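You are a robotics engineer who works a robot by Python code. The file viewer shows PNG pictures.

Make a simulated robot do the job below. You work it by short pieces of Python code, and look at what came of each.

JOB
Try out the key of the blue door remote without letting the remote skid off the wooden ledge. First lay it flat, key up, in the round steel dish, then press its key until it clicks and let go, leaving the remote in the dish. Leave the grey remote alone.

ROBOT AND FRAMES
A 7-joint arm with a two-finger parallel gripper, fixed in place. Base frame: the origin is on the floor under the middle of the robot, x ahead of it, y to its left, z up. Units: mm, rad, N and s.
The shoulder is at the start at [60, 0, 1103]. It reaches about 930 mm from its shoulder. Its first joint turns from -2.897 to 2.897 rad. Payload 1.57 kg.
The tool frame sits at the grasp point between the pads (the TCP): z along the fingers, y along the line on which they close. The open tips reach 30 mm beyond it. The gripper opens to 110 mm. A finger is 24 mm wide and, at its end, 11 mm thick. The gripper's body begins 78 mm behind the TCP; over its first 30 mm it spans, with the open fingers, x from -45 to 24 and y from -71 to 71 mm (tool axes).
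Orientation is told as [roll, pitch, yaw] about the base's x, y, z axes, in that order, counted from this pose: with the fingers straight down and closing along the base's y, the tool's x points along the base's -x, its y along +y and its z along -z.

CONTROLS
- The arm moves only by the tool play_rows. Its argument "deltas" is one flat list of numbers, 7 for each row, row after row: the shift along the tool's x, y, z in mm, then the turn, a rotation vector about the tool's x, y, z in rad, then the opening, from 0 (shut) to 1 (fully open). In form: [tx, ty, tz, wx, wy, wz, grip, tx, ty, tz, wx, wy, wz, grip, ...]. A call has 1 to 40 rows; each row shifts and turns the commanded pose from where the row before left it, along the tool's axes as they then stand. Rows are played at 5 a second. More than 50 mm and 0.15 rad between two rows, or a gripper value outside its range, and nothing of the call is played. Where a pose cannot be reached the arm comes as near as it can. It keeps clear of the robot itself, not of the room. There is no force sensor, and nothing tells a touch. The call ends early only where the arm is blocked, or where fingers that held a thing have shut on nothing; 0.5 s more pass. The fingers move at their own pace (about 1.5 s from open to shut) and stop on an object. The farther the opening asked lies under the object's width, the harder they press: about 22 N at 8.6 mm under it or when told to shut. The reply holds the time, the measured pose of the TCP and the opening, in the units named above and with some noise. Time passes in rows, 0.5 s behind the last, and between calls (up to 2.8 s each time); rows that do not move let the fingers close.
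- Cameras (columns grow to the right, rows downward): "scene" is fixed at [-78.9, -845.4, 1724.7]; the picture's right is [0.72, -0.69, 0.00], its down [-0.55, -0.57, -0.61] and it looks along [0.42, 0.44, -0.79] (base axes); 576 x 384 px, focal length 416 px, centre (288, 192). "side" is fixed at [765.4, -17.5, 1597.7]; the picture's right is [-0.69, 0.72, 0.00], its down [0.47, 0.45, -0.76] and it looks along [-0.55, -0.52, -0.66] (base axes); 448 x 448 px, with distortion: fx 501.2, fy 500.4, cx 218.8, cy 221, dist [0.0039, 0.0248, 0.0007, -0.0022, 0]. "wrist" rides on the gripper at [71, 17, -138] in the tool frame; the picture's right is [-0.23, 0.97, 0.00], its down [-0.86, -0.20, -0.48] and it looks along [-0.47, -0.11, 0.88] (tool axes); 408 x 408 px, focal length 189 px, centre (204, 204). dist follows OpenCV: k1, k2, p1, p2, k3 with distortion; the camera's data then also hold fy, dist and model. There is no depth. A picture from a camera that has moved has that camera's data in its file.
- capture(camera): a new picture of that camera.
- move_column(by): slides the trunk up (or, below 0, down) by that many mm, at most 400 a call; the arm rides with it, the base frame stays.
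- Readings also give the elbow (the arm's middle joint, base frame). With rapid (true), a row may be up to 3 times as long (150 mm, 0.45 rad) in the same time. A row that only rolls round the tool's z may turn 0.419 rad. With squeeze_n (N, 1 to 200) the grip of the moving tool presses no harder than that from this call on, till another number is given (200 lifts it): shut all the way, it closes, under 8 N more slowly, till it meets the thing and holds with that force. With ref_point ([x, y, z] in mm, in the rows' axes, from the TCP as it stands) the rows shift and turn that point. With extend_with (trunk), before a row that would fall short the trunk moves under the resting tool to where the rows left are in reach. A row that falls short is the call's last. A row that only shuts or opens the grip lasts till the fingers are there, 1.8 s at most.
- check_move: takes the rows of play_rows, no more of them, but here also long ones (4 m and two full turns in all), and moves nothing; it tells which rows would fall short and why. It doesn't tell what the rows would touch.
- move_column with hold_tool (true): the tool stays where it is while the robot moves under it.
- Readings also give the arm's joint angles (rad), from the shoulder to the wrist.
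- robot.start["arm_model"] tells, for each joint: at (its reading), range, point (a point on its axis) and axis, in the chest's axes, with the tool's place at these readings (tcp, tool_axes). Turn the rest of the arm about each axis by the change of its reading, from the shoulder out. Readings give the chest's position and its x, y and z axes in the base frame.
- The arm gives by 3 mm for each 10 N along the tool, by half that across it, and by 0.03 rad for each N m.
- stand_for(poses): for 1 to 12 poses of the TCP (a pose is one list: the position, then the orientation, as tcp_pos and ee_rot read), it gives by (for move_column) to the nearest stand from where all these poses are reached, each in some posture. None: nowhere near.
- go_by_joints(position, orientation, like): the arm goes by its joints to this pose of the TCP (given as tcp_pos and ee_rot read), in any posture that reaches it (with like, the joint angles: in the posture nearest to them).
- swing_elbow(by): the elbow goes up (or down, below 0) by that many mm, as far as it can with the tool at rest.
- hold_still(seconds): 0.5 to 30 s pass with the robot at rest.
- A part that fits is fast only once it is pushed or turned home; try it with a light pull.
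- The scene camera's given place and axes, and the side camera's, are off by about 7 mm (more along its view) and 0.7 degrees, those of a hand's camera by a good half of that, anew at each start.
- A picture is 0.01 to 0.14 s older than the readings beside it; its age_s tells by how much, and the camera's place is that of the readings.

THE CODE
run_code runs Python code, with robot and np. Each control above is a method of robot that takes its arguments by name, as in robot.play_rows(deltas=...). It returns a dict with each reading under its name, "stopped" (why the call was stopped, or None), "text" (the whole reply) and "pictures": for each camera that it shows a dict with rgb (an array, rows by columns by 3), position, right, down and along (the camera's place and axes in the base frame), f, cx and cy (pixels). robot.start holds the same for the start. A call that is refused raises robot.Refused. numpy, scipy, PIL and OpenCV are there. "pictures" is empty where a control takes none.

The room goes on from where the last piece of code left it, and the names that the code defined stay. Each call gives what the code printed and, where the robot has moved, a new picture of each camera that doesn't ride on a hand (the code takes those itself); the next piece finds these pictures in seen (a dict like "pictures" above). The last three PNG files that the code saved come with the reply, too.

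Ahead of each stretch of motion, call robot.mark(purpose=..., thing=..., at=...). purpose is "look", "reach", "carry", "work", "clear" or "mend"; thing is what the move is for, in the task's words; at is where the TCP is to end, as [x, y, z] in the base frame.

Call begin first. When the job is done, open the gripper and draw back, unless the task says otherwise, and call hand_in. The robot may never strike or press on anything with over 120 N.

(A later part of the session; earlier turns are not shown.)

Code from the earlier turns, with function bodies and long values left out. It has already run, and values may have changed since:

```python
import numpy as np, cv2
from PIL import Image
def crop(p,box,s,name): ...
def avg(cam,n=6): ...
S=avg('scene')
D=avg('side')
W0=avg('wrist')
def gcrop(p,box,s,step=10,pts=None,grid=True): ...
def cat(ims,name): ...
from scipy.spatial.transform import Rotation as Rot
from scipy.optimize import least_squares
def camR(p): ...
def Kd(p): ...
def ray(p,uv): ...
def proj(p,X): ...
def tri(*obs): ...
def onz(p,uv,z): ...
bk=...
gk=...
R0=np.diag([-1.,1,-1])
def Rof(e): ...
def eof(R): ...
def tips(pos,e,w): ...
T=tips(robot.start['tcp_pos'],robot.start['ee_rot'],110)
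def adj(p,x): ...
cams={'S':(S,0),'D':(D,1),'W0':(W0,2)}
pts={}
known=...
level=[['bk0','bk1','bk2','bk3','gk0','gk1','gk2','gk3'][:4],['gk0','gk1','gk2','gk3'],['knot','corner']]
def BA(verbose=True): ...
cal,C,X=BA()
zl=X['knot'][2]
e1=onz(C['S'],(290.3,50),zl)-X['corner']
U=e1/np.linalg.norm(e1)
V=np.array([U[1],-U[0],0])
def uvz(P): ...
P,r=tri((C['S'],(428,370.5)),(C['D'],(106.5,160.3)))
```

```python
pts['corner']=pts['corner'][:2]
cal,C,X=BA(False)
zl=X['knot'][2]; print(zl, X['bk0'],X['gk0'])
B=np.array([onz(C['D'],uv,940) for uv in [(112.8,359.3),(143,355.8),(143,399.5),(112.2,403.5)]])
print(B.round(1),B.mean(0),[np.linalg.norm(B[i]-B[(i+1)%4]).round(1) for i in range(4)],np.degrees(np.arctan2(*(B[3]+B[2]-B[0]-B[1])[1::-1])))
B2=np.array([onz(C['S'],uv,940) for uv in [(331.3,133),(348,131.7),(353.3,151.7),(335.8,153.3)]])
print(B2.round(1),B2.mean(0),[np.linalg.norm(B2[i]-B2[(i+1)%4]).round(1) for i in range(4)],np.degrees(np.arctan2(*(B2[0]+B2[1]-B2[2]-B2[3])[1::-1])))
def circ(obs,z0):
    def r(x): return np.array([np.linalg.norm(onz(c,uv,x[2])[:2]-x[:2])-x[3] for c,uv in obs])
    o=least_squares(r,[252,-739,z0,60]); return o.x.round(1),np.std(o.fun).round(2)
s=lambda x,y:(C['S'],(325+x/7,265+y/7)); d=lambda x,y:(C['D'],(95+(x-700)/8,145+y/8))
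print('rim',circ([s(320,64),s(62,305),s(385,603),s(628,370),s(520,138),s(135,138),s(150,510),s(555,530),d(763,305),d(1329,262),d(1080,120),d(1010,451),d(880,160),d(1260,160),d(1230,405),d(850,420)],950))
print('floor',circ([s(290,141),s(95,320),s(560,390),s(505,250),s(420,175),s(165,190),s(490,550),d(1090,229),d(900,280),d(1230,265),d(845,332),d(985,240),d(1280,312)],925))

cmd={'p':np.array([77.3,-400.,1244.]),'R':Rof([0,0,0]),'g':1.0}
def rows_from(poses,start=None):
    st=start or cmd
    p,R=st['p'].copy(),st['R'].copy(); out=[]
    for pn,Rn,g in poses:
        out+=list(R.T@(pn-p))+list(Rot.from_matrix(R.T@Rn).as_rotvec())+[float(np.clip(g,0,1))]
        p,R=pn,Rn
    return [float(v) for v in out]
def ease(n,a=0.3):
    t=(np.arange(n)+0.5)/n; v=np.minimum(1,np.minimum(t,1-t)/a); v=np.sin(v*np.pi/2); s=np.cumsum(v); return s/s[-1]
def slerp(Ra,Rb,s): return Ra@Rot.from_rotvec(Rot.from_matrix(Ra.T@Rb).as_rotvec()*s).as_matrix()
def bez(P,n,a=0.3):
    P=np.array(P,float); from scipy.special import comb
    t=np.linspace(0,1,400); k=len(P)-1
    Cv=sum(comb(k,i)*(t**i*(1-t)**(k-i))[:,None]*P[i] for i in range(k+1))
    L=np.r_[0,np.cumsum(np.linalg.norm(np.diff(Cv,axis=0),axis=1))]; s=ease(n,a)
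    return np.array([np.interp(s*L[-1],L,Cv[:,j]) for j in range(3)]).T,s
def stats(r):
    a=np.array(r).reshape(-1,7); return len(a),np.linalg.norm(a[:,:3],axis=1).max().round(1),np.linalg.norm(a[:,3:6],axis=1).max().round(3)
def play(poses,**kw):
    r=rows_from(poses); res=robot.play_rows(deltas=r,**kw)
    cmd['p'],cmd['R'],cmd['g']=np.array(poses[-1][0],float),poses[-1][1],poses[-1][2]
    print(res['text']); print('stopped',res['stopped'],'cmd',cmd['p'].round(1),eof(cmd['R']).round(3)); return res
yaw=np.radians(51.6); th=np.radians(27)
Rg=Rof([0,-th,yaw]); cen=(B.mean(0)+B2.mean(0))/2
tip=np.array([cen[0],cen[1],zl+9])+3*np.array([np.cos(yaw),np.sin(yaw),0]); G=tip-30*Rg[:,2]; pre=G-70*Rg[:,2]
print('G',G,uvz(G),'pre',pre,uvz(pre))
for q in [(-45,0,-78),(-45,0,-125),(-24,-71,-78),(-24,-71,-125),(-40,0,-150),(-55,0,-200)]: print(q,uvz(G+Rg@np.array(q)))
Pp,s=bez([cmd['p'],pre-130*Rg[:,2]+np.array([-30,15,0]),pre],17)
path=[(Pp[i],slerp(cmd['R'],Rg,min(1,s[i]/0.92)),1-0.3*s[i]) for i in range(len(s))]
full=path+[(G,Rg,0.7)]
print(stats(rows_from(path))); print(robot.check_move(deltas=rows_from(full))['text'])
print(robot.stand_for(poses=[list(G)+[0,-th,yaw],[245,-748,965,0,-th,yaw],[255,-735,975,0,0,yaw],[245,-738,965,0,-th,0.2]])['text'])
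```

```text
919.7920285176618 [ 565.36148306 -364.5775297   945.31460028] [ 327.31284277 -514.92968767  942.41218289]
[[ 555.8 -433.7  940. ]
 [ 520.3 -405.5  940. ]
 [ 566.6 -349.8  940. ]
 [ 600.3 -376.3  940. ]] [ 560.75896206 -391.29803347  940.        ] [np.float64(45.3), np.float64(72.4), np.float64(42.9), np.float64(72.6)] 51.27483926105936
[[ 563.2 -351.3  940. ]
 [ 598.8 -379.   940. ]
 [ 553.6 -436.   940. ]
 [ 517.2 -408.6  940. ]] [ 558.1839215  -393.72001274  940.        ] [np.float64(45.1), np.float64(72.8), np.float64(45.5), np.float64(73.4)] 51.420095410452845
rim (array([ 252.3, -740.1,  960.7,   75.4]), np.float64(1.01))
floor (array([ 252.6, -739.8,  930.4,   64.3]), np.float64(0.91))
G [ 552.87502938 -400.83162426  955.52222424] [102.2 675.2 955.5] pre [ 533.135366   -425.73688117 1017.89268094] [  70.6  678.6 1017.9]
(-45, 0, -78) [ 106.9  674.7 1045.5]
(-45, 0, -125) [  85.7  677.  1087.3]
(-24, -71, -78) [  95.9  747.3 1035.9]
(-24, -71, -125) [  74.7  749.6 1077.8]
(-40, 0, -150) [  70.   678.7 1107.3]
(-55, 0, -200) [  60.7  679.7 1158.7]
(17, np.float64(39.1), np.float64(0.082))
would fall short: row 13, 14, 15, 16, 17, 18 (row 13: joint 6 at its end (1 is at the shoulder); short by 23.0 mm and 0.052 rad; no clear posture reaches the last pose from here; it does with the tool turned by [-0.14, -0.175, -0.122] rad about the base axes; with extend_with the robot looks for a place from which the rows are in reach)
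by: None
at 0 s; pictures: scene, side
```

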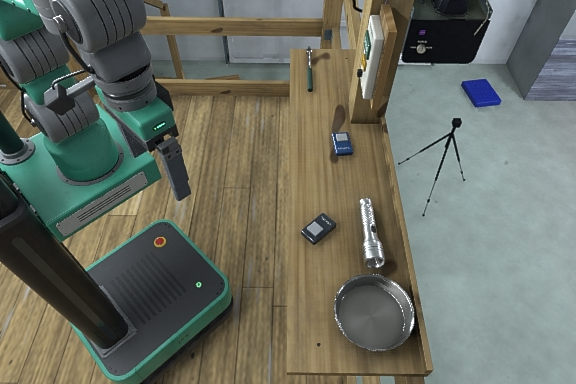

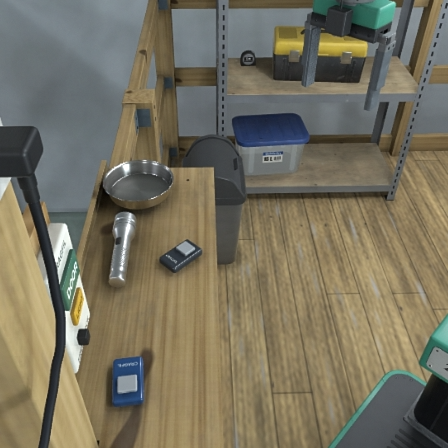

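```python
AM=robot.start['arm_model']; q_at=np.array(AM['at']); rng=np.array(AM['range']); AP=np.array(AM['point']); AX=np.array(AM['axis']); AX/=np.linalg.norm(AX,axis=1)[:,None]
chest=np.array([0.3,0.3,1103.8])
def fk(q,dz=0,allp=False):
    R=np.eye(3);t=np.zeros(3);J=[];A=[]
    for i in range(7):
        J.append(R@AP[i]+t);A.append(R@AX[i])
        Ri=cv2.Rodrigues(AX[i]*(q[i]-q_at[i]))[0]
        t=t+R@(AP[i]-Ri@AP[i]);R=R@Ri
    c=chest+[0,0,dz]
    p=R@np.array(AM['tcp'])+t+c; Rt=R@np.array(AM['tool_axes']).T
    return (p,Rt,np.array(J)+c,np.array(A)) if allp else (p,Rt)
from scipy.optimize import minimize
def err(q,p,R,dz):
    a,b=fk(q,dz); return np.r_[(a-p)/300,cv2.Rodrigues(b@R.T)[0].ravel()]
def best(p,R,dz=0,n=8,seed=0):
    rs=np.random.RandomState(seed); out=[]
    for k in range(n):
        q0=np.array([-np.arctan2(p[1],p[0]-60),rs.uniform(0,1.2),rs.uniform(-.2,.8),rs.uniform(.5,1.8),rs.uniform(-1,1),rs.uniform(.5,1.6),rs.uniform(-2.5,2.5)])
        o=minimize(lambda x:-x[7],np.r_[q0,0],method='SLSQP',constraints=[{'type':'eq','fun':lambda x:err(x[:7],p,R,dz)},{'type':'ineq','fun':lambda x:np.r_[x[:7]-rng[:,0]-x[7],rng[:,1]-x[:7]-x[7]]}],options={'maxiter':60})
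        if np.abs(err(o.x[:7],p,R,dz)).max()<1e-3: out.append(o.x)
    return max(out,key=lambda x:x[7]).round(2) if out else None
L=np.array([np.cos(yaw),np.sin(yaw),0]); Wd=np.array([L[1],-L[0],0])
tip0=np.array([cen[0],cen[1],zl+8]); dish=np.array([252.4,-740,930.])
for dz in (0,80,-100):
    print('dz',dz)
    for t in (15,20,25):
        for r in (0,15):
            R=Rot.from_rotvec(L*np.radians(-r)).as_matrix()@Rof([0,-np.radians(t),yaw])
            print(' A',t,r,R[:,2].round(2),best(tip0-30*R[:,2],R,dz,4))
    for t in (20,30):
        R=Rof([0,-np.radians(t),yaw-np.pi/2]); print(' B',t,best(tip0-30*R[:,2],R,dz,4))
        R=Rof([0,-np.radians(t),-1.31]); print(' B dish',t,best(dish+[0,0,8]-30*R[:,2],R,dz,4))
    R=Rof([0,0,-1.31]); print(' press',best(dish+[0,0,22]-30*R[:,2],R,dz,4))
```

```text
dz 0
 A 15 0 [ 0.16  0.2  -0.97] [ 0.67  1.54 -0.23  0.14  1.14  1.86  3.59 -0.59]
 A 15 15 [ 0.36  0.05 -0.93] [ 0.85  0.49  0.51  0.99 -0.49  0.88 -1.37  0.96]
 A 20 0 [ 0.21  0.27 -0.94] None
 A 20 15 [ 0.4   0.12 -0.91] [ 0.91  0.59  0.37  1.04 -0.64  0.86 -1.31  0.83]
 A 25 0 [ 0.26  0.33 -0.91] None
 A 25 15 [ 0.45  0.19 -0.88] [ 0.96  0.71  0.23  1.08 -0.78  0.84 -1.25  0.68]
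 B 20 [0.67 0.31 0.6  1.12 0.   0.75 0.   1.06]
 B dish 20 [ 1.32  1.13  0.03  0.52 -0.01  1.11 -0.    0.49]
 B 30 [0.67 0.2  0.6  1.35 0.   0.46 0.   1.06]
 B dish 30 [ 1.32  0.78  0.31  0.8  -0.01  0.73 -0.    0.77]
 press None
dz 80
 A 15 0 [ 0.16  0.2  -0.97] [ 0.86  1.04  0.2   0.69 -0.72  1.17 -1.09  0.65]
 A 15 15 [ 0.36  0.05 -0.93] [ 0.85  0.59  0.53  1.02 -0.42  0.74 -1.46  0.98]
 A 20 0 [ 0.21  0.27 -0.94] [ 0.92  1.29 -0.06  0.63 -1.05  1.18 -0.82  0.4 ]
 A 20 15 [ 0.4   0.12 -0.91] [ 0.9   0.67  0.46  1.02 -0.55  0.74 -1.42  0.91]
 A 25 0 [ 0.26  0.33 -0.91] None
 A 25 15 [ 0.45  0.19 -0.88] [ 0.95  0.78  0.33  1.05 -0.68  0.73 -1.38  0.78]
 B 20 [0.67 0.44 0.6  1.16 0.   0.59 0.   1.06]
 B dish 20 [ 1.32  1.18  0.09  0.58 -0.01  0.96 -0.    0.54]
 B 30 [0.67 0.35 0.6  1.37 0.   0.29 0.   1.06]
 B dish 30 [ 1.32  0.88  0.33  0.82 -0.01  0.59 -0.    0.78]
 press None
dz -100
 A 15 0 [ 0.16  0.2  -0.97] [ 0.69  1.34 -0.17  0.14  0.8   1.94 -2.35  0.07]
 A 15 15 [ 0.36  0.05 -0.93] [ 0.88  0.5   0.34  0.94 -0.68  1.06 -1.17  0.79]
 A 20 0 [ 0.21  0.27 -0.94] None
 A 20 15 [ 0.4   0.12 -0.91] [ 0.93  0.63  0.16  1.   -0.86  1.02 -1.07  0.61]
 A 25 0 [ 0.26  0.33 -0.91] None
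 A 25 15 [ 0.45  0.19 -0.88] [ 0.98  0.79 -0.03  1.02 -1.04  0.99 -0.95  0.43]
 B 20 [0.67 0.24 0.55 1.04 0.   0.97 0.   1.  ]
 B dish 20 None
 B 30 [0.67 0.08 0.6  1.25 0.   0.69 0.   1.06]
 B dish 30 [ 1.32  0.75  0.22  0.71 -0.01  0.94 -0.    0.67]
 press None
at 0 s; pictures: none, as the robot has not moved
```

```python
th=np.radians(24); yg=np.radians(51.4-90); L=np.array([np.cos(yg+np.pi/2),np.sin(yg+np.pi/2),0]); Wd=np.array([L[1],-L[0],0])
Rg=Rof([0,-th,yg])
tip=np.array([cen[0],cen[1],zl+8])+3*Wd; G=tip-30*Rg[:,2]; pre=G-65*Rg[:,2]
print('G',G,uvz(G),'pre',pre,uvz(pre))
for q in [(-45,0,-78),(-45,0,-125),(-24,71,-78),(-24,-71,-125),(-40,0,-150),(-55,0,-200),(-12,71,20)]: print(q,uvz(G+Rg@np.array(q)))
Pp,s=bez([cmd['p'],pre-120*Rg[:,2],pre],17)
path=[(Pp[i],slerp(cmd['R'],Rg,min(1,s[i]/0.95)),1-0.09*s[i]) for i in range(len(s))]
print(stats(rows_from(path)))
for yd in (-1.31,-1.1):
  for tp in (24,18,14):
    Rd=Rof([0,-th,yd]); Pd=dish+[0,0,8]-30*Rd[:,2]; Rp=Rof([0,-np.radians(tp),yd]); Pk=dish+[10,-8,22]-30*Rp[:,2]
    full=path+[(G,Rg,0.9),(G-90*Rg[:,2],Rg,0.5),(Pd+[0,0,80],Rd,.5),(Pd,Rd,.5),(Pk+[0,0,25],Rp,0),(Pk,Rp,0)]
    print(yd,tp,robot.check_move(deltas=rows_from(full))['text'])
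```

```text
G [ 552.27981279 -386.76802111  955.19839225] [111.8 664.9 955.2] pre [ 531.61806692 -370.27396607 1014.57884699] [ 109.1  638.6 1014.6]
(-45, 0, -78) [ 112.8  674.2 1044.8]
(-45, 0, -125) [ 110.8  655.2 1087.7]
(-24, 71, -78) [ 181.4  647.8 1036.2]
(-24, -71, -125) [  38.2  643.5 1079.2]
(-40, 0, -150) [ 109.3  640.6 1108.5]
(-55, 0, -200) [ 108.6  634.  1160.3]
(-12, 71, 20) [184.4 676.5 941.8]
(17, np.float64(39.3), np.float64(0.062))
-1.31 24 would fall short: row 10, 11, 12, 13, 14, 15, 16, 17, 18, 19, 20, 21, 22, 23 (row 10: joint 4, 5 at its end (1 is at the shoulder); short by 11.0 mm and 0.017 rad; another posture of the arm reaches the last pose; with extend_with the robot looks for a place from which the rows are in reach)
-1.31 18 would fall short: row 10, 11, 12, 13, 14, 15, 16, 17, 18, 19, 20, 21, 22, 23 (row 10: joint 4, 5 at its end (1 is at the shoulder); short by 11.0 mm and 0.017 rad; no clear posture reaches the last pose from here; it does with the tool turned by [-0.244, -0.07, 0.0] rad about the base axes; with extend_with the robot looks for a place from which the rows are in reach)
-1.31 14 would fall short: row 10, 11, 12, 13, 14, 15, 16, 17, 18, 19, 20, 21, 22, 23 (row 10: joint 4, 5 at its end (1 is at the shoulder); short by 11.0 mm and 0.017 rad; no clear posture reaches the last pose from here; it does with the tool turned by [-0.506, -0.14, 0.0] rad about the base axes; with extend_with the robot looks for a place from which the rows are in reach)
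-1.1 24 would fall short: row 10, 11, 12, 13, 14, 15, 16, 17, 18, 19, 20, 21, 22, 23 (row 10: joint 4, 5 at its end (1 is at the shoulder); short by 11.0 mm and 0.017 rad; another posture of the arm reaches the last pose; with extend_with the robot looks for a place from which the rows are in reach)
-1.1 18 would fall short: row 10, 11, 12, 13, 14, 15, 16, 17, 18, 19, 20, 21, 22, 23 (row 10: joint 4, 5 at its end (1 is at the shoulder); short by 11.0 mm and 0.017 rad; no clear posture reaches the last pose from here; it does with the tool turned by [-0.471, -0.244, 0.0] rad about the base axes; with extend_with the robot looks for a place from which the rows are in reach)
-1.1 14 would fall short: row 10, 11, 12, 13, 14, 15, 16, 17, 18, 19, 20, 21, 22, 23 (row 10: joint 4, 5 at its end (1 is at the shoulder); short by 11.0 mm and 0.017 rad; no clear posture reaches the last pose from here; it does with the tool turned by [-0.471, -0.244, 0.0] rad about the base axes; with extend_with the robot looks for a place from which the rows are in reach)
at 0 s; pictures: scene, side
```

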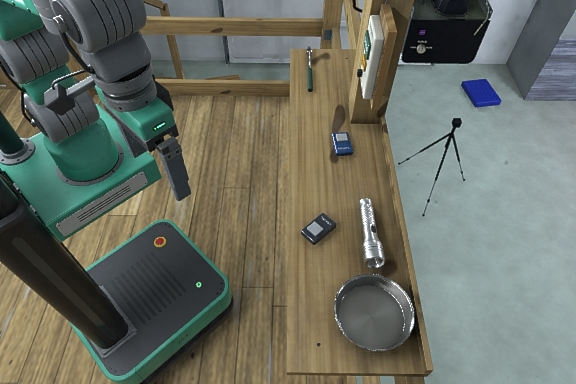

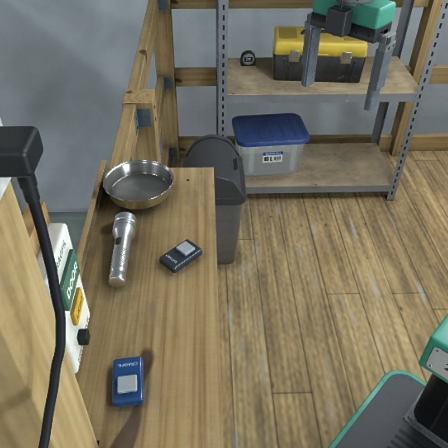

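```python
ax0=np.array([60.3,0.3])
def az(p): return np.arctan2(p[1]-ax0[1],p[0]-ax0[0])
def Rcyl(p,tilt,spin=0): return Rot.from_euler('ZYZ',[az(p),-tilt,spin]).as_matrix()@R0
print(np.degrees([az(pre),az(G),yg,az(dish)]))
yg=az(G); Rg=Rof([0,-th,yg]); G=tip-30*Rg[:,2]; pre=G-65*Rg[:,2]
sp0=-az(cmd['p'])
Pp,s=bez([cmd['p'],pre-110*Rg[:,2]+[-10,-15,0],pre],18)
path=[(Pp[i],Rcyl(Pp[i],th*s[i],sp0*(1-s[i])),1-0.09*s[i]) for i in range(len(s))]
print(stats(rows_from(path)))
for tp in (24,20,17,14):
    Rd=Rcyl(dish,th); Pd=dish+[0,0,8]-30*Rd[:,2]; kk=dish+[10,-8,22]; Rp=Rcyl(kk,np.radians(tp)); Pk=kk-30*Rp[:,2]
    Q,s2=bez([G,G-150*Rg[:,2],Pd+[0,0,170],Pd+[0,0,55]],12)
    full=path+[(G,Rg,0.9)]+[(q,Rcyl(q,th),.5) for q in Q]+[(Pd,Rd,.5),(Pk+[0,0,25],Rp,0),(Pk,Rp,0)]
    print(tp,robot.check_move(deltas=rows_from(full))['text'])
for p,R,g in path: print(uvz(p),uvz(p-243*R[:,2]))
```

```text
[-38.17620996 -38.19410797 -38.6        -75.45319021]
(18, np.float64(36.8), np.float64(0.076))
24 every row is in reach
20 would fall short: row 33 (row 33: the arm is stretched; short by 6.0 mm and 0.017 rad; another posture of the arm reaches the last pose; with extend_with the robot looks for a place from which the rows are in reach)
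17 would fall short: row 33, 34 (row 33: the arm is stretched; short by 16.0 mm and 0.052 rad; no clear posture reaches the last pose from here; it does with the tool turned by [-0.262, -0.436, 0.105] rad about the base axes; with extend_with the robot looks for a place from which the rows are in reach)
14 would fall short: row 33, 34 (row 33: the arm is stretched; short by 23.0 mm and 0.087 rad; no clear posture reaches the last pose from here; it does with the tool turned by [-0.506, -0.14, 0.0] rad about the base axes; with extend_with the robot looks for a place from which the rows are in reach)
[-226.9  339.  1242.4] [-226.2  338.2 1485.4]
[-215.5  348.4 1237.7] [-212.9  345.3 1480.7]
[-197.6  363.3 1230.2] [-192.3  356.1 1473. ]
[-174.7  382.3 1220.4] [-166.6  369.6 1462.9]
[-148.9  403.8 1208.9] [-138.6  384.4 1450.9]
[-122.4  426.1 1196.7] [-110.9  399.3 1437.9]
[ -96.   448.4 1183.9] [ -84.3  414.  1424.2]
[ -69.9  470.6 1170.6] [ -58.9  428.6 1409.7]
[ -44.1  492.8 1156.7] [ -34.5  443.2 1394.4]
[ -18.6  514.9 1142. ] [ -11.2  457.8 1378.1]
[   6.4  536.9 1126.3] [  11.1  472.5 1360.6]
[  30.7  558.7 1109.4] [  32.3  487.2 1341.7]
[  54.1  580.2 1090.9] [  52.4  501.8 1320.9]
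[  75.2  600.4 1070.8] [  70.2  515.7 1298.5]
[  91.9  617.5 1050.6] [  84.1  527.2 1276.1]
[ 102.6  629.8 1032.4] [  92.9  535.2 1256. ]
[ 107.6  636.6 1019.3] [  96.9  539.3 1241.8]
[ 108.8  638.6 1014.6] [  97.9  540.4 1236.6]
at 0 s; pictures: scene, side
```

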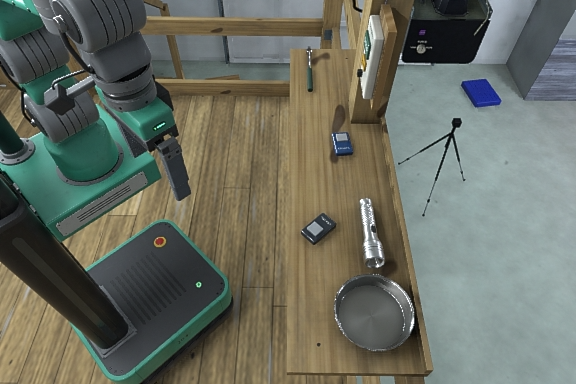

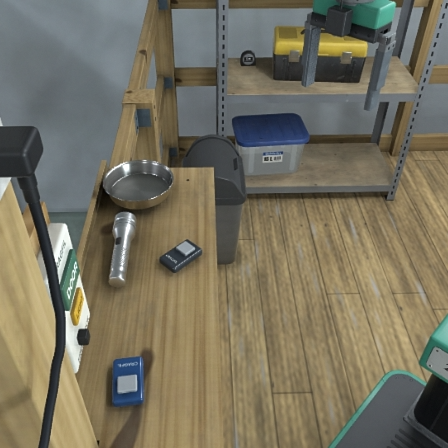

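```python
th=np.radians(26)
Rg=Rof([0,-th,yg]); G=tip-30*Rg[:,2]; pre=G-60*Rg[:,2]
Pp,s=bez([cmd['p'],pre-110*Rg[:,2]+[-10,-15,0],pre],18)
path=[(Pp[i],Rcyl(Pp[i],th*s[i],sp0*(1-s[i])),1-0.09*s[i]) for i in range(len(s))]
ck=robot.check_move(deltas=rows_from(path+[(G,Rg,.9)]))['text']; print(ck)
assert 'every row' in ck
robot.mark(purpose='reach',thing='blue door remote',at=[float(v) for v in G])
r1=play(path)
W1=avg('wrist');S1=avg('scene');D1=avg('side')
cat([gcrop(W1,(110,110,310,270),6)],'a.png')
T1=tips(r1['tcp_pos'],r1['ee_rot'],r1['width'])
cat([gcrop(S1,(300,80,380,170),8,pts=proj(C['S'],T1)),gcrop(D1,(90,280,190,420),6,pts=proj(C['D'],T1))],'b.png')
```

```text
every row is in reach
time: 4.0
tcp_pos: [529.7, -372.1, 1007.3]
ee_rot: [-0.005, -0.453, -0.666]
width: 101.0
joint angles: [0.663, 0.316, 0.15, 1.616, 0.007, 0.607, -0.002]
elbow: [179.0, -94.8, 1375.7]
joints allow a turn about the tool's z of: [2.967, -2.967]
trunk travel left (down, up): [-510.0, 80.0]
chest position: [1.0, -0.7, 1103.6]
chest axes: [[1.0, 0.0, -0.0001], [0.0, 1.0, 0.0001], [0.0001, -0.0001, 1.0]]
stopped None cmd [ 530.8 -370.  1008.7] [-0.    -0.454 -0.667]
at 4 s; pictures: scene, side, a.png, b.png
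```

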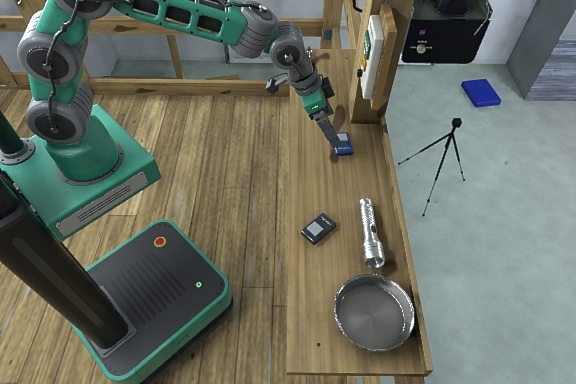

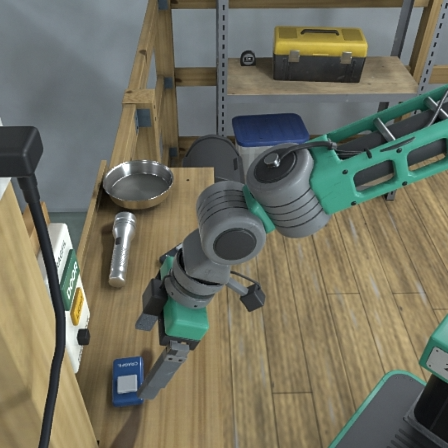

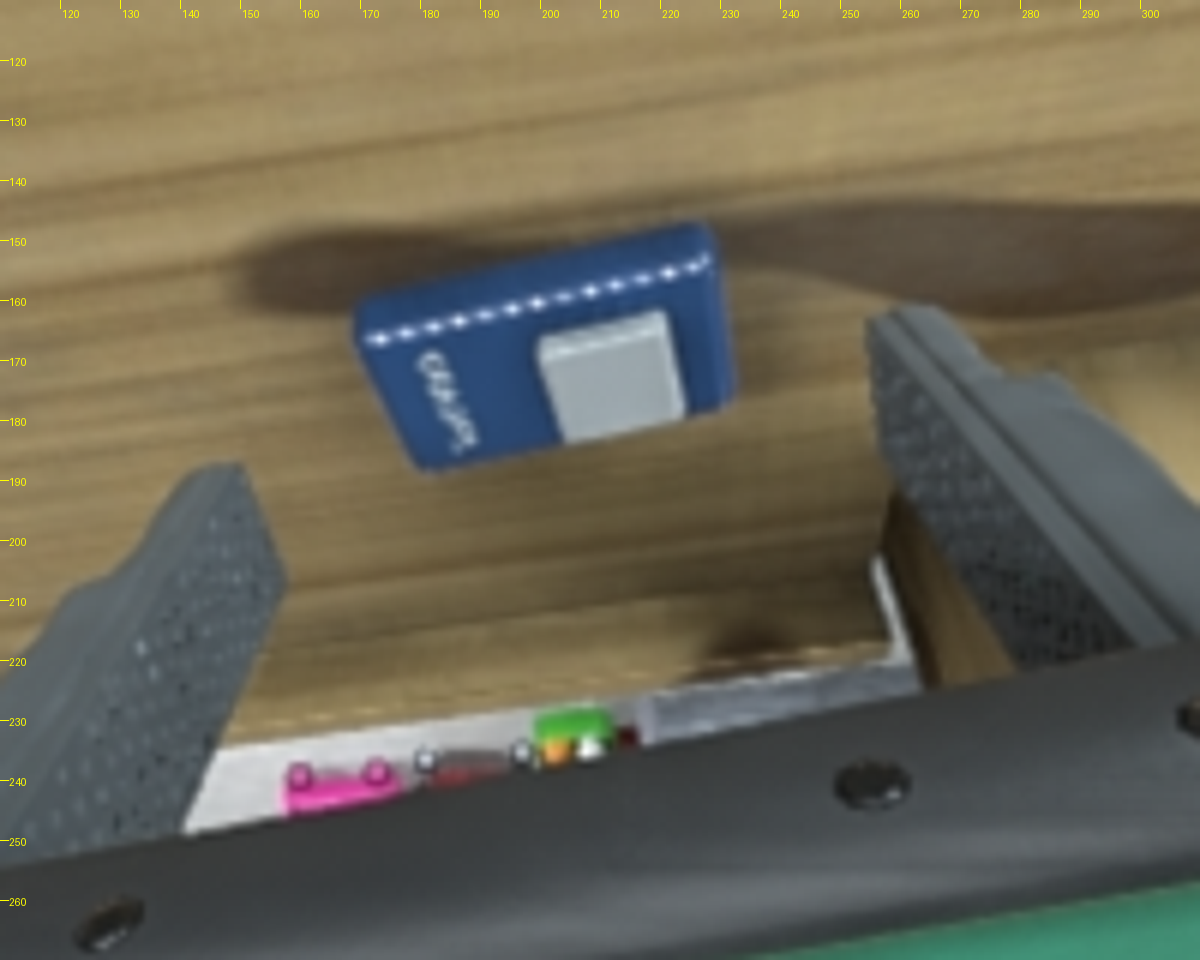

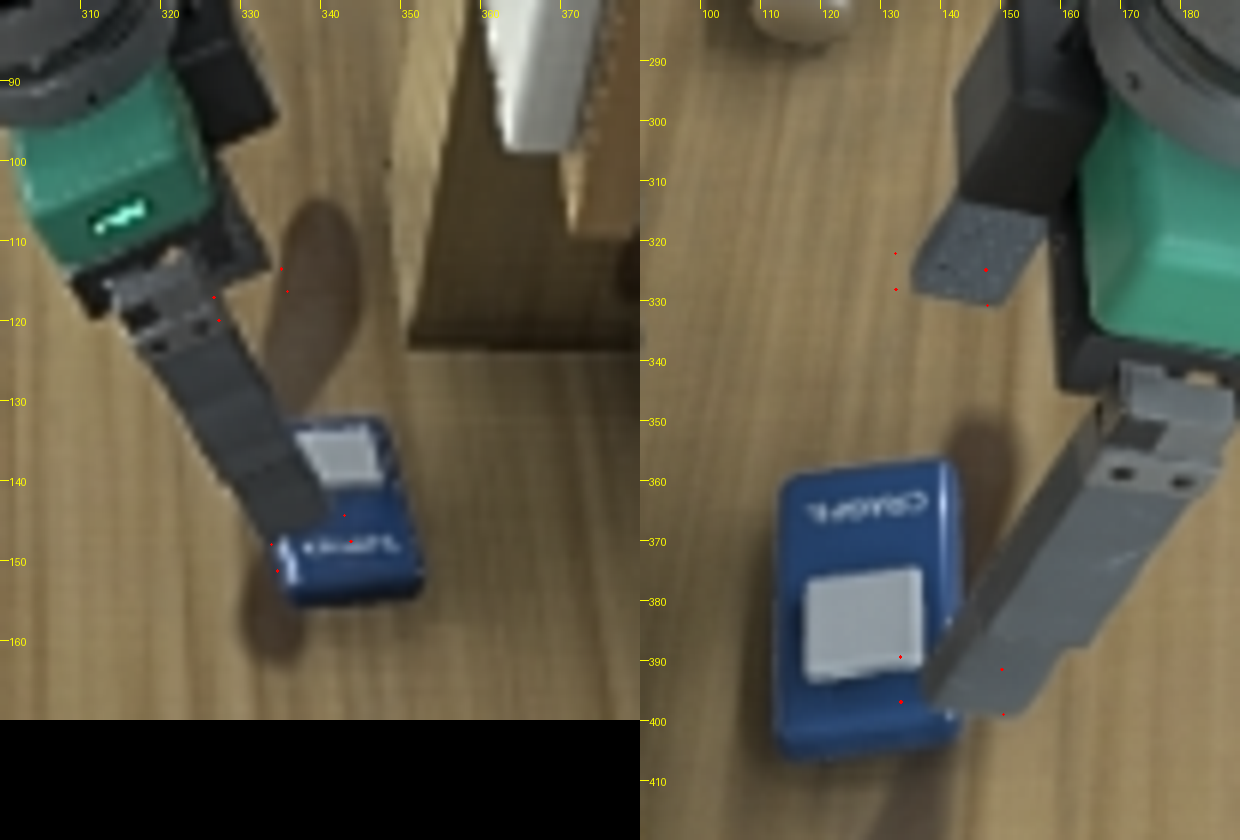

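```python
cams['W1']=(W1,2)
for n,uv in zip(['bk0','bk1','bk2','bk3'],[(221.7,165),(224.4,179.6),(204.2,183.9),(200.0,170)]): pts[n].append(('W1',uv))
R1=Rof(r1['ee_rot'])
known+= [('D',T1[0],(135,328.6)),('D',T1[1],(149.8,331.3)),('S',T1[4],(334,113.5)),('S',T1[0]-7*R1[:,1],(341.4,143.8)),('S',T1[1]-7*R1[:,1],(333,147.7)),
         ('W1',T1[0],(158,206.8)),('W1',T1[1],(149.9,186.7)),('W1',T1[5],(254.3,163)),('W1',T1[4],(257,186))]
cal,C,X=BA()
print([np.linalg.norm(X['bk%d'%i]-X['bk%d'%((i+1)%4)]).round(1) for i in range(4)],[np.linalg.norm(X['gk%d'%i]-X['gk%d'%((i+1)%4)]).round(1) for i in range(4)])
print('mount W0',Rof(robot.start['ee_rot']).T@(W0['position']-robot.start['tcp_pos']),'W1',R1.T@(W1['position']-r1['tcp_pos']))
cat([gcrop(W1,(160,135,245,200),14,pts=proj(C['W1'],[X['bk%d'%i] for i in range(4)]))],'a.png')
cat([gcrop(W1,(0,0,408,290),3,step=20)],'b.png')
cat([gcrop(S1,(310,100,360,160),12,pts=proj(C['S'],T1)),gcrop(D1,(110,310,170,410),8,pts=proj(C['D'],T1))],'c.png')
```

```text
cost 47.45395615067164
[[-0.6882 -6.394   0.8625 -0.014   0.0101  0.0092]
 [-2.3598 -1.2599 -0.3722  0.0006  0.0058  0.0037]
 [ 0.6882 -0.3024 -2.6038 -0.0016  0.0008  0.0035]]
bk0 [ 566.8 -370.3  942. ] [0.7 0.7 0.9] [('S', (0.2, -0.3)), ('D', (-0.2, -0.2)), ('W1', (0.0, -0.4))]
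bk1 [ 587.8 -387.   941.9] [0.8 0.8 0.9] [('S', (-0.2, -0.1)), ('D', (0.1, 0.0)), ('W1', (-0.0, 0.3))]
bk2 [ 571.3 -407.4  942. ] [0.7 0.8 0.9] [('S', (-0.0, 0.2)), ('D', (0.2, 0.1)), ('W1', (0.0, 0.3))]
bk3 [ 550.7 -390.6  942.1] [0.7 0.8 0.9] [('S', (0.4, -0.2)), ('D', (-0.2, -0.0)), ('W1', (-0.1, -0.5))]
gk0 [ 326.8 -519.2  940.3] [0.8 1.  1. ] [('S', (0.0, 0.1)), ('D', (0.0, 0.1)), ('W0', (0.0, -0.0))]
gk1 [ 326.  -547.1  940.4] [0.9 1.  1. ] [('S', (0.1, 0.2)), ('D', (-0.2, -0.1)), ('W0', (0.7, -0.5))]
gk2 [ 299.1 -547.   940.2] [0.9 1.  1. ] [('S', (-0.1, 0.1)), ('D', (0.1, -0.1)), ('W0', (0.0, 0.6))]
gk3 [ 300.8 -519.5  940.2] [0.9 1.  1. ] [('S', (-0.1, -0.0)), ('D', (0.3, 0.0)), ('W0', (-0.3, 0.7))]
knot [ 140.2 -708.2  918.3] [1.1 1.5 1.7] [('S', (0.3, -0.2)), ('D', (0.1, 0.2)), ('W0', (-0.2, -0.5))]
corner [  61.4 -701.3  918.2] [1.3 1.6 1.7] [('S', (-0.1, -0.1)), ('D', (-0.1, -0.1))]
knob [ 616.1 -377.6 1118.6] [0.9 1.1 1.1] [('S', (-0.2, 0.0)), ('D', (-0.1, -0.0))]
[('W0', (2.7, 0.6)), ('W0', (2.5, 0.5)), ('W0', (1.5, 1.1)), ('W0', (1.8, 0.7)), ('D', (0.1, 0.2)), ('D', (0.3, 0.1)), ('D', (-0.5, -0.3)), ('S', (-0.2, -1.3)), ('S', (-0.8, -0.6)), ('D', (0.1, 0.3)), ('D', (0.4, 0.1)), ('S', (0.1, 1.2)), ('S', (0.5, 1.0)), ('S', (-0.2, 0.7)), ('W1', (-1.0, -0.5)), ('W1', (-1.3, -1.0)), ('W1', (-3.3, -0.5)), ('W1', (-3.2, -0.3))]
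[np.float64(26.8), np.float64(26.2), np.float64(26.7), np.float64(25.9)] [np.float64(27.9), np.float64(26.9), np.float64(27.6), np.float64(26.1)]
mount W0 [  71.43806433   14.1        -138.02863096] W1 [  69.61127996   18.21821733 -140.07846465]
at 4 s; pictures: a.png, b.png, c.png
```

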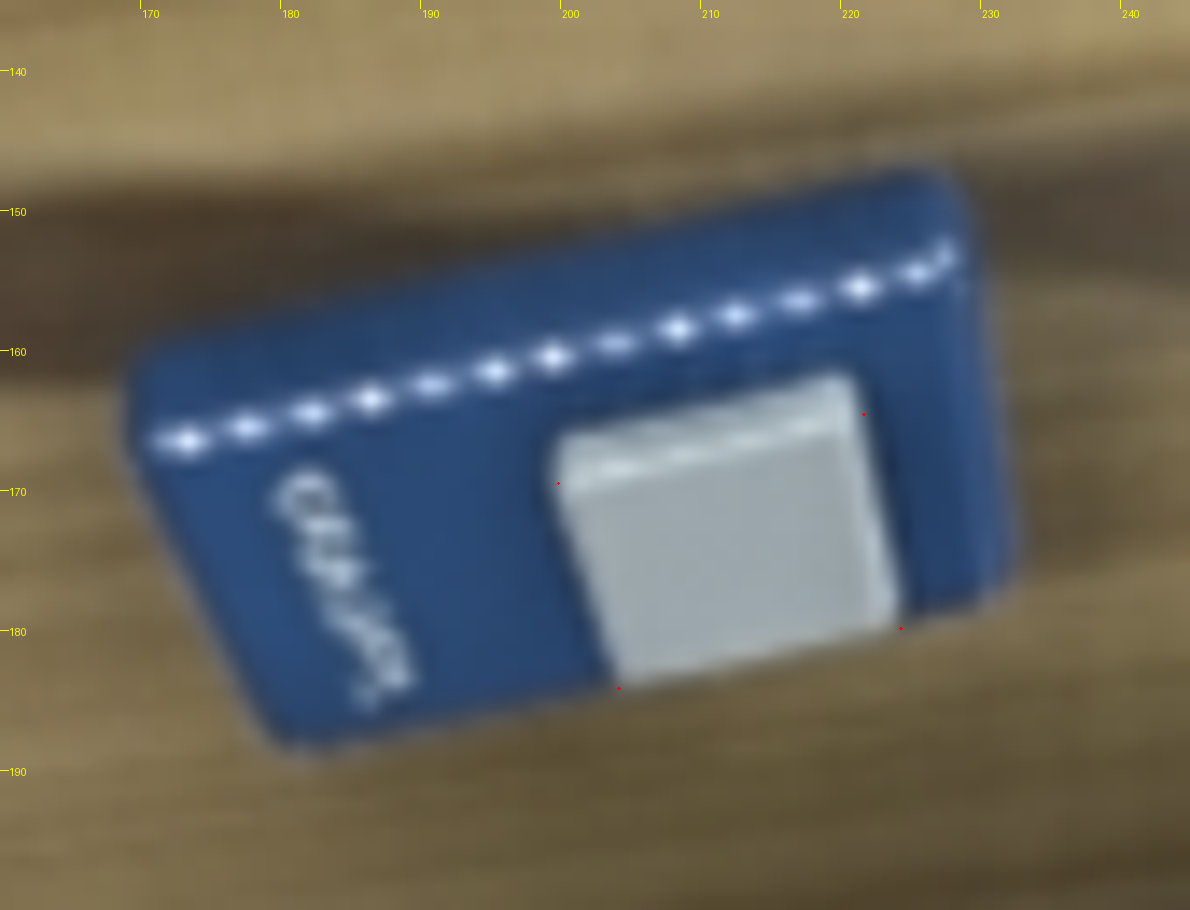

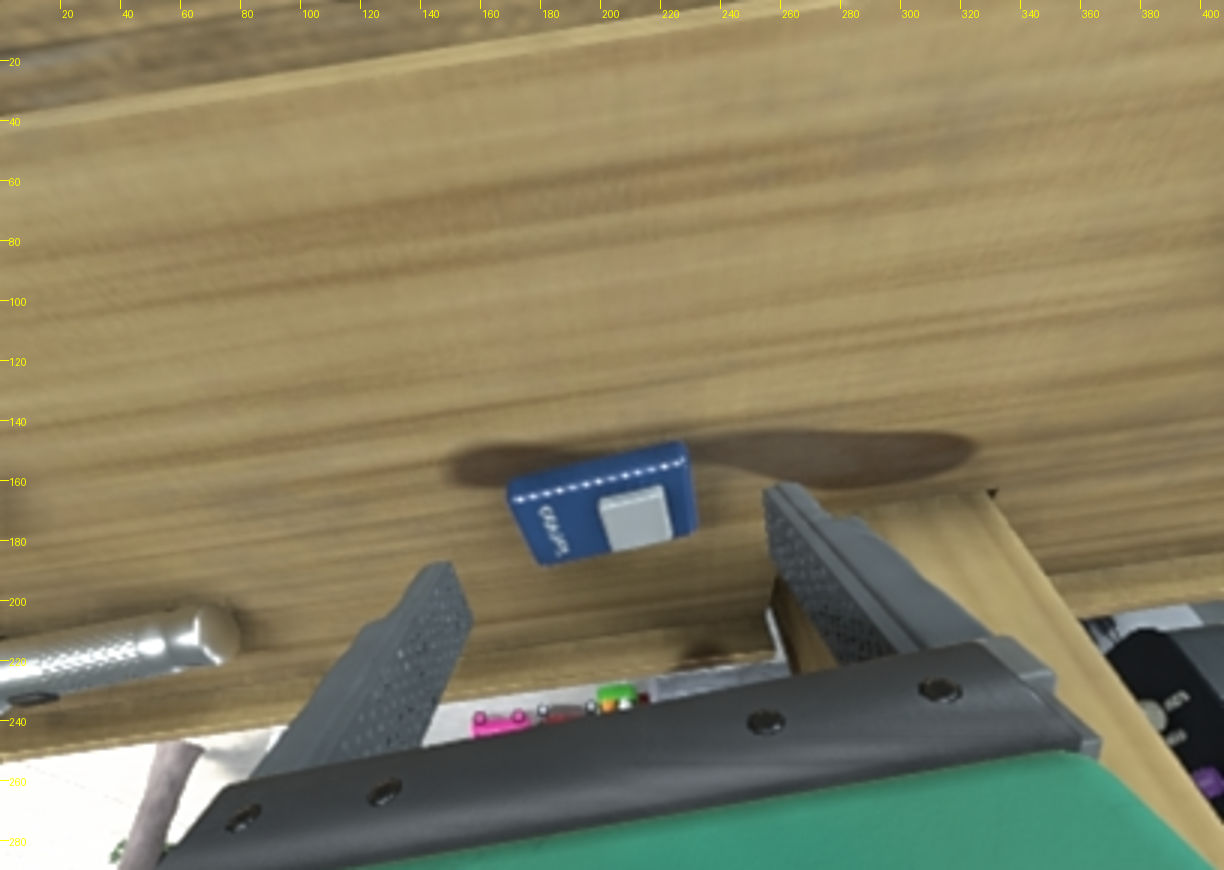

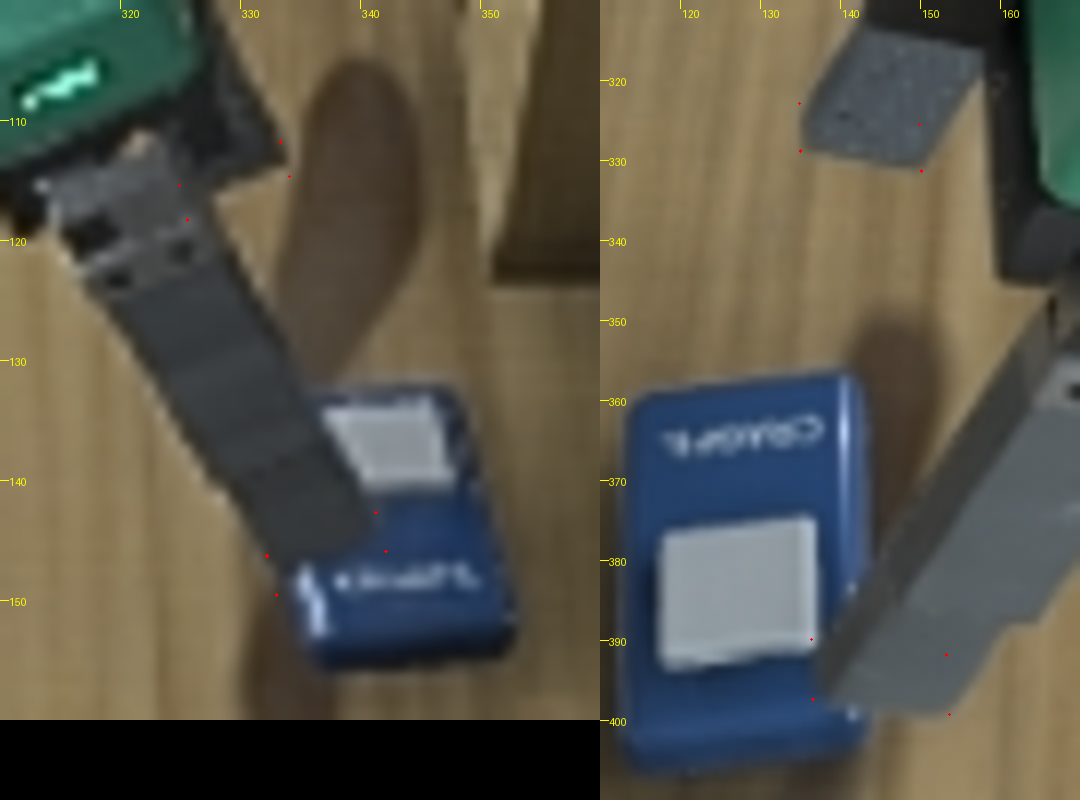

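```python
for i in range(3):
    c=robot.capture(camera='wrist'); print([k for k in c if k!='pictures'],c['pictures']['wrist']['position'],c['pictures']['wrist']['along'])
for r in (robot.start,r1):
    p,R=fk(np.array(r['joint angles'])); print('fk',p.round(1),eof(R).round(4),r['tcp_pos'],r['ee_rot'])
print((Rof(robot.start['ee_rot']).T@camR(W0)).round(4)); print((R1.T@camR(W1)).round(4))
Mn=Rot.from_matrix([Rof(robot.start['ee_rot']).T@camR(W0),R1.T@camR(W1)]).mean().as_matrix(); mn=np.array([71,16.6,-138.4])
# tool poses: mean of reading and forward model
def tpose(r):
    p,R=fk(np.array(r['joint angles']),r['chest position'][2]-1103.6); return (p+np.array(r['tcp_pos']))/2, slerp(Rof(r['ee_rot']),R,.5)
TP=[tpose(robot.start),tpose(r1)]
def ft(s,x,w,t=0): return np.array([x,s*(w/2+t),30.])
kn=[('W0',0,ft(-1,-12,110),(153.8,207.9)),('W0',0,ft(-1,12,110),(145.5,187.4)),('W0',0,ft(1,-12,110),(261.4,184.8)),('W0',0,ft(1,12,110),(259,161.7)),
 ('D',0,ft(-1,-12,110),(306.3,87.2)),('D',0,ft(-1,12,110),(314.3,82.7)),('D',0,ft(1,-12,110),(363.7,109.3)),('S',0,ft(-1,-12,110,7.5),(191,193.2)),('S',0,ft(-1,12,110,7.5),(178.8,201.3)),
 ('D',1,ft(-1,-12,101),(135,328.6)),('D',1,ft(-1,12,101),(149.8,331.3)),('S',1,ft(1,-12,101),(334,113.5)),('S',1,ft(-1,-12,101,7.5),(341.4,144.2)),('S',1,ft(-1,12,101,7.5),(333,147.9)),
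 ('W1',1,ft(-1,-12,101),(158,206.8)),('W1',1,ft(-1,12,101),(149.9,186.7)),('W1',1,ft(1,12,101),(254.3,163)),('W1',1,ft(1,-12,101),(257,186))]
def wcam(p,R,x):
    M=R@Mn; return adj({'position':p+R@mn,'right':M[:,0],'down':M[:,1],'along':M[:,2],'f':188.8,'cx':204.,'cy':204.},x)
def BA2(verbose=True):
    names=list(pts); nt=len(TP); nc=18+6*nt
    sig=np.array([3.5,3.5,6,.008,.008,.008]*2+[2.2,2.2,3,.005,.005,.005]+[.8,.8,.8,.003,.003,.003]*nt)
    def mk(x):
        tp=[(p+x[18+6*i:21+6*i],Rot.from_rotvec(x[21+6*i:24+6*i]).as_matrix()@R) for i,(p,R) in enumerate(TP)]
        C={'S':adj(S,x[:6]),'D':adj(D,x[6:12])}
        for i,(p,R) in enumerate(tp): C['W%d'%i]=wcam(p,R,x[12:18])
        return C,tp
    C,_=mk(np.zeros(nc)); X0=np.array([tri(*[(C[c],uv) for c,uv in pts[n]])[0] for n in names])
    def res(x):
        C,tp=mk(x); X=dict(zip(names,x[nc:].reshape(-1,3))); r=[x[:nc]/sig]
        for n in names:
            for c,uv in pts[n]: r.append((proj(C[c],X[n])[0]-uv)/0.4)
        for c,i,P,uv in kn: r.append((proj(C[c],tp[i][0]+tp[i][1]@P)[0]-uv)/0.6)
        for g in level:
            z=np.array([X[n][2] for n in g]); r.append((z-z.mean())/0.3)
        return np.concatenate(r)
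    o=least_squares(res,np.r_[np.zeros(nc),X0.ravel()],x_scale=np.r_[sig,np.ones(X0.size)],loss='soft_l1',f_scale=2)
    x=o.x; sd=np.sqrt(np.diag(np.linalg.inv(o.jac.T@o.jac))); C,tp=mk(x); X=dict(zip(names,x[nc:].reshape(-1,3)))
    if verbose:
        print('cost',o.cost); print(x[:nc].reshape(-1,6).round(4))
        for i,n in enumerate(names): print(n,X[n].round(1),sd[nc+3*i:nc+3+3*i].round(1),[(c,tuple((proj(C[c],X[n])[0]-uv).round(1).tolist())) for c,uv in pts[n]])
        print([(c,tuple((proj(C[c],tp[i][0]+tp[i][1]@P)[0]-uv).round(1).tolist())) for c,i,P,uv in kn])
    return x[:nc].reshape(-1,6),C,X,tp
pts['post']=[('S',(351,123.4)),('W1',(281,174))]
del pts['post']
cal,C,X,tp=BA2()
# outline fit by support function
def blue_outline(p,box,s=6):
    im=np.asarray(Image.fromarray(p['rgb']).crop(box).resize(((box[2]-box[0])*s,(box[3]-box[1])*s),Image.BICUBIC)).astype(float)
    m=((im[...,2]-im[...,0])>2).astype(np.uint8)
    cs=cv2.findContours(m,cv2.RETR_EXTERNAL,cv2.CHAIN_APPROX_NONE)[0]; c=max(cs,key=cv2.contourArea)[:,0]
    return (c+0.5)/s+box[:2]
sph=Rot.random(1,random_state=0).apply(np.array([[np.sqrt(1-z*z)*np.cos(2.39996*i),np.sqrt(1-z*z)*np.sin(2.39996*i),z] for i,z in enumerate(np.linspace(-.995,.995,200))]))
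def rbox(x):
    cx,cy,z0,ya,l,w,h,r=x
    c=np.array([[a*(l/2-r),b*(w/2-r),h/2+d*(h/2-r)] for a in(-1,1) for b in(-1,1) for d in(-1,1)])
    return Rot.from_euler('z',ya).apply((c[:,None]+r*sph[None]).reshape(-1,3))+[cx,cy,z0]
dirs=np.array([[np.cos(a),np.sin(a)] for a in np.linspace(0,2*np.pi,72,endpoint=False)])
OL={'S':blue_outline(S,(322,122,362,166)),'D':blue_outline(D,(100,346,160,416)),'W1':blue_outline(W1,(162,135,245,200))}
KP=np.array([X['bk%d'%i] for i in range(4)])
def rf(x): return np.concatenate([(proj(C[c],np.r_[rbox(x),KP])@dirs.T).max(0)-(o@dirs.T).max(0) for c,o in OL.items()])
o=least_squares(rf,[561,-398,918,.9,73,45,19,3],x_scale=[1,1,1,.02,1,1,1,1]); RB=o.x; print(RB.round(2),np.degrees(RB[3]),o.fun.std())
cat([gcrop(S,(322,122,362,166),10,pts=OL['S'][::6]),gcrop(D,(100,346,160,416),7,pts=OL['D'][::6]),gcrop(W1,(162,135,245,200),7,pts=OL['W1'][::6])],'a.png')
```

```text
['stopped', 'text', 'taken'] [ 444.  -280.7 1102.7] [ 0.561  -0.585  -0.5858]
['stopped', 'text', 'taken'] [ 444.  -280.7 1102.7] [ 0.561  -0.585  -0.5858]
['stopped', 'text', 'taken'] [ 444.  -280.7 1102.7] [ 0.561  -0.585  -0.5858]
fk [  77.1 -400.3 1244.4] [-0.0008 -0.     -0.002 ] [77.5, -399.5, 1244.2] [0.0, 0.001, 0.0]
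fk [ 531.5 -370.  1008.3] [-0.0049 -0.4528 -0.6651] [529.7, -372.1, 1007.3] [-0.005, -0.453, -0.666]
[[-0.2277 -0.8543 -0.4673]
 [ 0.9737 -0.2005 -0.1078]
 [-0.0016 -0.4796  0.8775]]
[[-0.2272 -0.8556 -0.4652]
 [ 0.9739 -0.1993 -0.109 ]
 [ 0.0005 -0.4778  0.8785]]
cost 21.080204061617707
[[-0.1211 -4.5149  3.5497 -0.0121  0.0096  0.0083]
 [-2.5474 -0.9472  1.0089  0.0008  0.0059  0.0018]
 [ 0.5621  0.2807 -0.8063 -0.0017 -0.      0.0034]
 [ 0.0766 -0.5371 -0.4844 -0.0003 -0.0004 -0.0006]
 [-0.2629  0.5109  0.3745  0.0003 -0.0001  0.0007]]
bk0 [ 566.3 -370.3  941.8] [1.  1.  1.1] [('S', (0.2, -0.2)), ('D', (-0.3, -0.4)), ('W1', (0.1, -0.4))]
bk1 [ 587.2 -386.9  941.7] [1.1 1.1 1.1] [('S', (-0.3, 0.0)), ('D', (0.1, -0.1)), ('W1', (0.1, 0.3))]
bk2 [ 570.8 -407.2  941.8] [1.  1.1 1.1] [('S', (-0.0, 0.3)), ('D', (0.2, 0.1)), ('W1', (0.1, 0.3))]
bk3 [ 550.2 -390.4  941.9] [1.  1.  1.1] [('S', (0.4, -0.1)), ('D', (-0.2, -0.1)), ('W1', (-0.0, -0.5))]
gk0 [ 326.9 -519.   940.3] [1.  1.1 1.2] [('S', (0.0, 0.1)), ('D', (-0.0, 0.1)), ('W0', (0.0, -0.1))]
gk1 [ 326.1 -546.8  940.3] [1.1 1.2 1.2] [('S', (0.1, 0.2)), ('D', (-0.2, -0.1)), ('W0', (0.6, -0.5))]
gk2 [ 299.3 -546.8  940.2] [1.1 1.2 1.2] [('S', (-0.1, 0.1)), ('D', (0.1, -0.1)), ('W0', (0.0, 0.5))]
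gk3 [ 300.9 -519.4  940.2] [1.  1.2 1.2] [('S', (-0.1, -0.1)), ('D', (0.2, 0.0)), ('W0', (-0.4, 0.7))]
knot [ 140.9 -707.7  918.4] [1.3 1.6 1.9] [('S', (0.3, -0.2)), ('D', (0.1, 0.2)), ('W0', (-0.2, -0.4))]
corner [  62.3 -701.   918.4] [1.5 1.8 1.9] [('S', (-0.1, -0.0)), ('D', (-0.1, -0.1))]
knob [ 615.7 -377.5 1118. ] [1.1 1.3 1.3] [('S', (-0.2, 0.0)), ('D', (-0.1, -0.0))]
[('W0', (0.4, 0.2)), ('W0', (-0.0, -0.1)), ('W0', (-0.1, 0.5)), ('W0', (-0.1, -0.1)), ('D', (0.2, 0.0)), ('D', (0.4, -0.0)), ('D', (-0.5, -0.3)), ('S', (0.2, -0.7)), ('S', (-0.5, 0.1)), ('D', (0.0, 0.7)), ('D', (0.4, 0.5)), ('S', (0.0, 0.4)), ('S', (0.4, -0.1)), ('S', (-0.3, -0.1)), ('W1', (0.3, 0.4)), ('W1', (-0.1, -0.4)), ('W1', (-0.3, -0.3)), ('W1', (-0.4, 0.3))]
[ 560.66 -397.58  920.49    0.89   75.16   45.68   16.22    6.06] 50.870858875041776 0.24657283479113196
at 4 s; pictures: a.png
```

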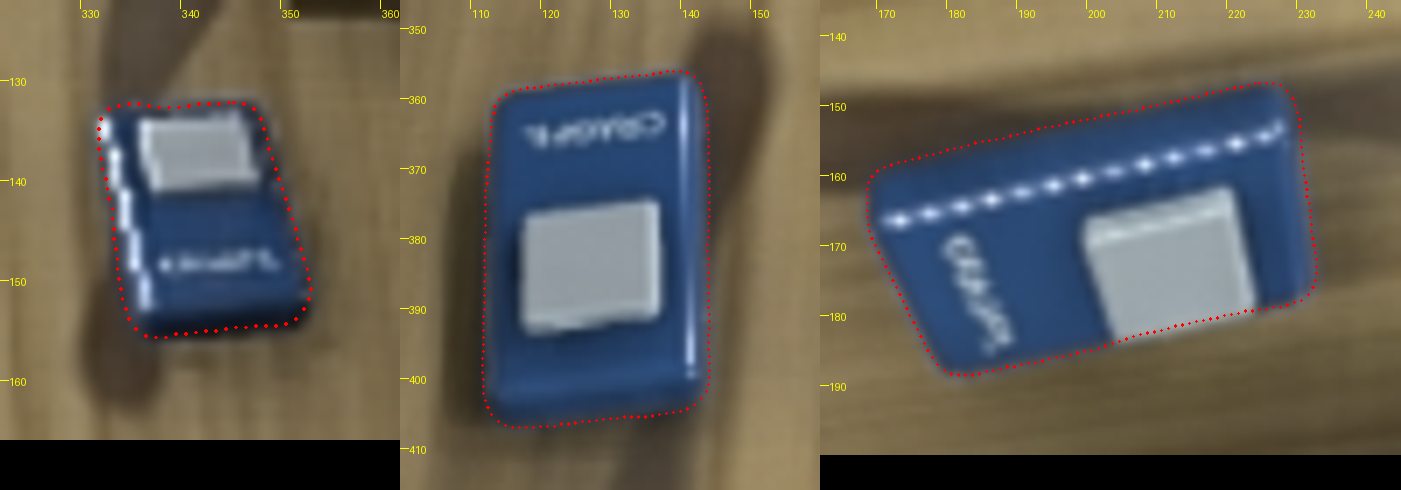

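```python
L=np.array([np.cos(RB[3]),np.sin(RB[3]),0]); Wd=np.array([L[1],-L[0],0])
tip=np.array([RB[0],RB[1],928.2])+4.5*Wd+[0.4,0.4,0]
Rg=Rof([0,-th,RB[3]-np.pi/2+0.003]); G=tip-30*Rg[:,2]; print(G,np.degrees(az(G)))
Pp,s=bez([cmd['p'],G-25*Rg[:,2],G],6,0.4)
path=[(Pp[i],slerp(cmd['R'],Rg,s[i]),0.91-0.06*s[i]) for i in range(len(s))]+[(G,Rg,0.0)]
print(stats(rows_from(path)))
robot.mark(purpose='reach',thing='blue door remote',at=[float(v) for v in G])
r2=play(path,squeeze_n=20)
W2=avg('wrist');S2=avg('scene');D2=avg('side')
cat([gcrop(W2,(110,130,310,270),6)],'a.png')
cat([gcrop(S2,(300,90,380,180),8),gcrop(D2,(90,300,190,430),6)],'b.png')
print(tpose(r2)[0])
```

```text
[ 554.32888819 -391.75537199  955.16382139] -38.435092214240406
(7, np.float64(14.5), np.float64(0.003))
time: 7.0
tcp_pos: [553.8, -392.8, 955.3]
ee_rot: [0.0, -0.451, -0.678]
width: 74.1
joint angles: [0.67, 0.471, 0.175, 1.503, 0.002, 0.541, 0.005]
elbow: [213.9, -120.5, 1346.4]
joints allow a turn about the tool's z of: [2.967, -2.967]
trunk travel left (down, up): [-510.0, 80.0]
chest position: [0.9, -0.6, 1103.6]
chest axes: [[1.0, 0.0, 0.0], [0.0, 1.0, 0.0], [0.0, 0.0, 1.0]]
stopped None cmd [ 554.3 -391.8  955.2] [ 0.    -0.454 -0.68 ]
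[ 554.21220607 -392.39010449  955.62540865]
at 7 s; pictures: scene, side, a.png, b.png
```

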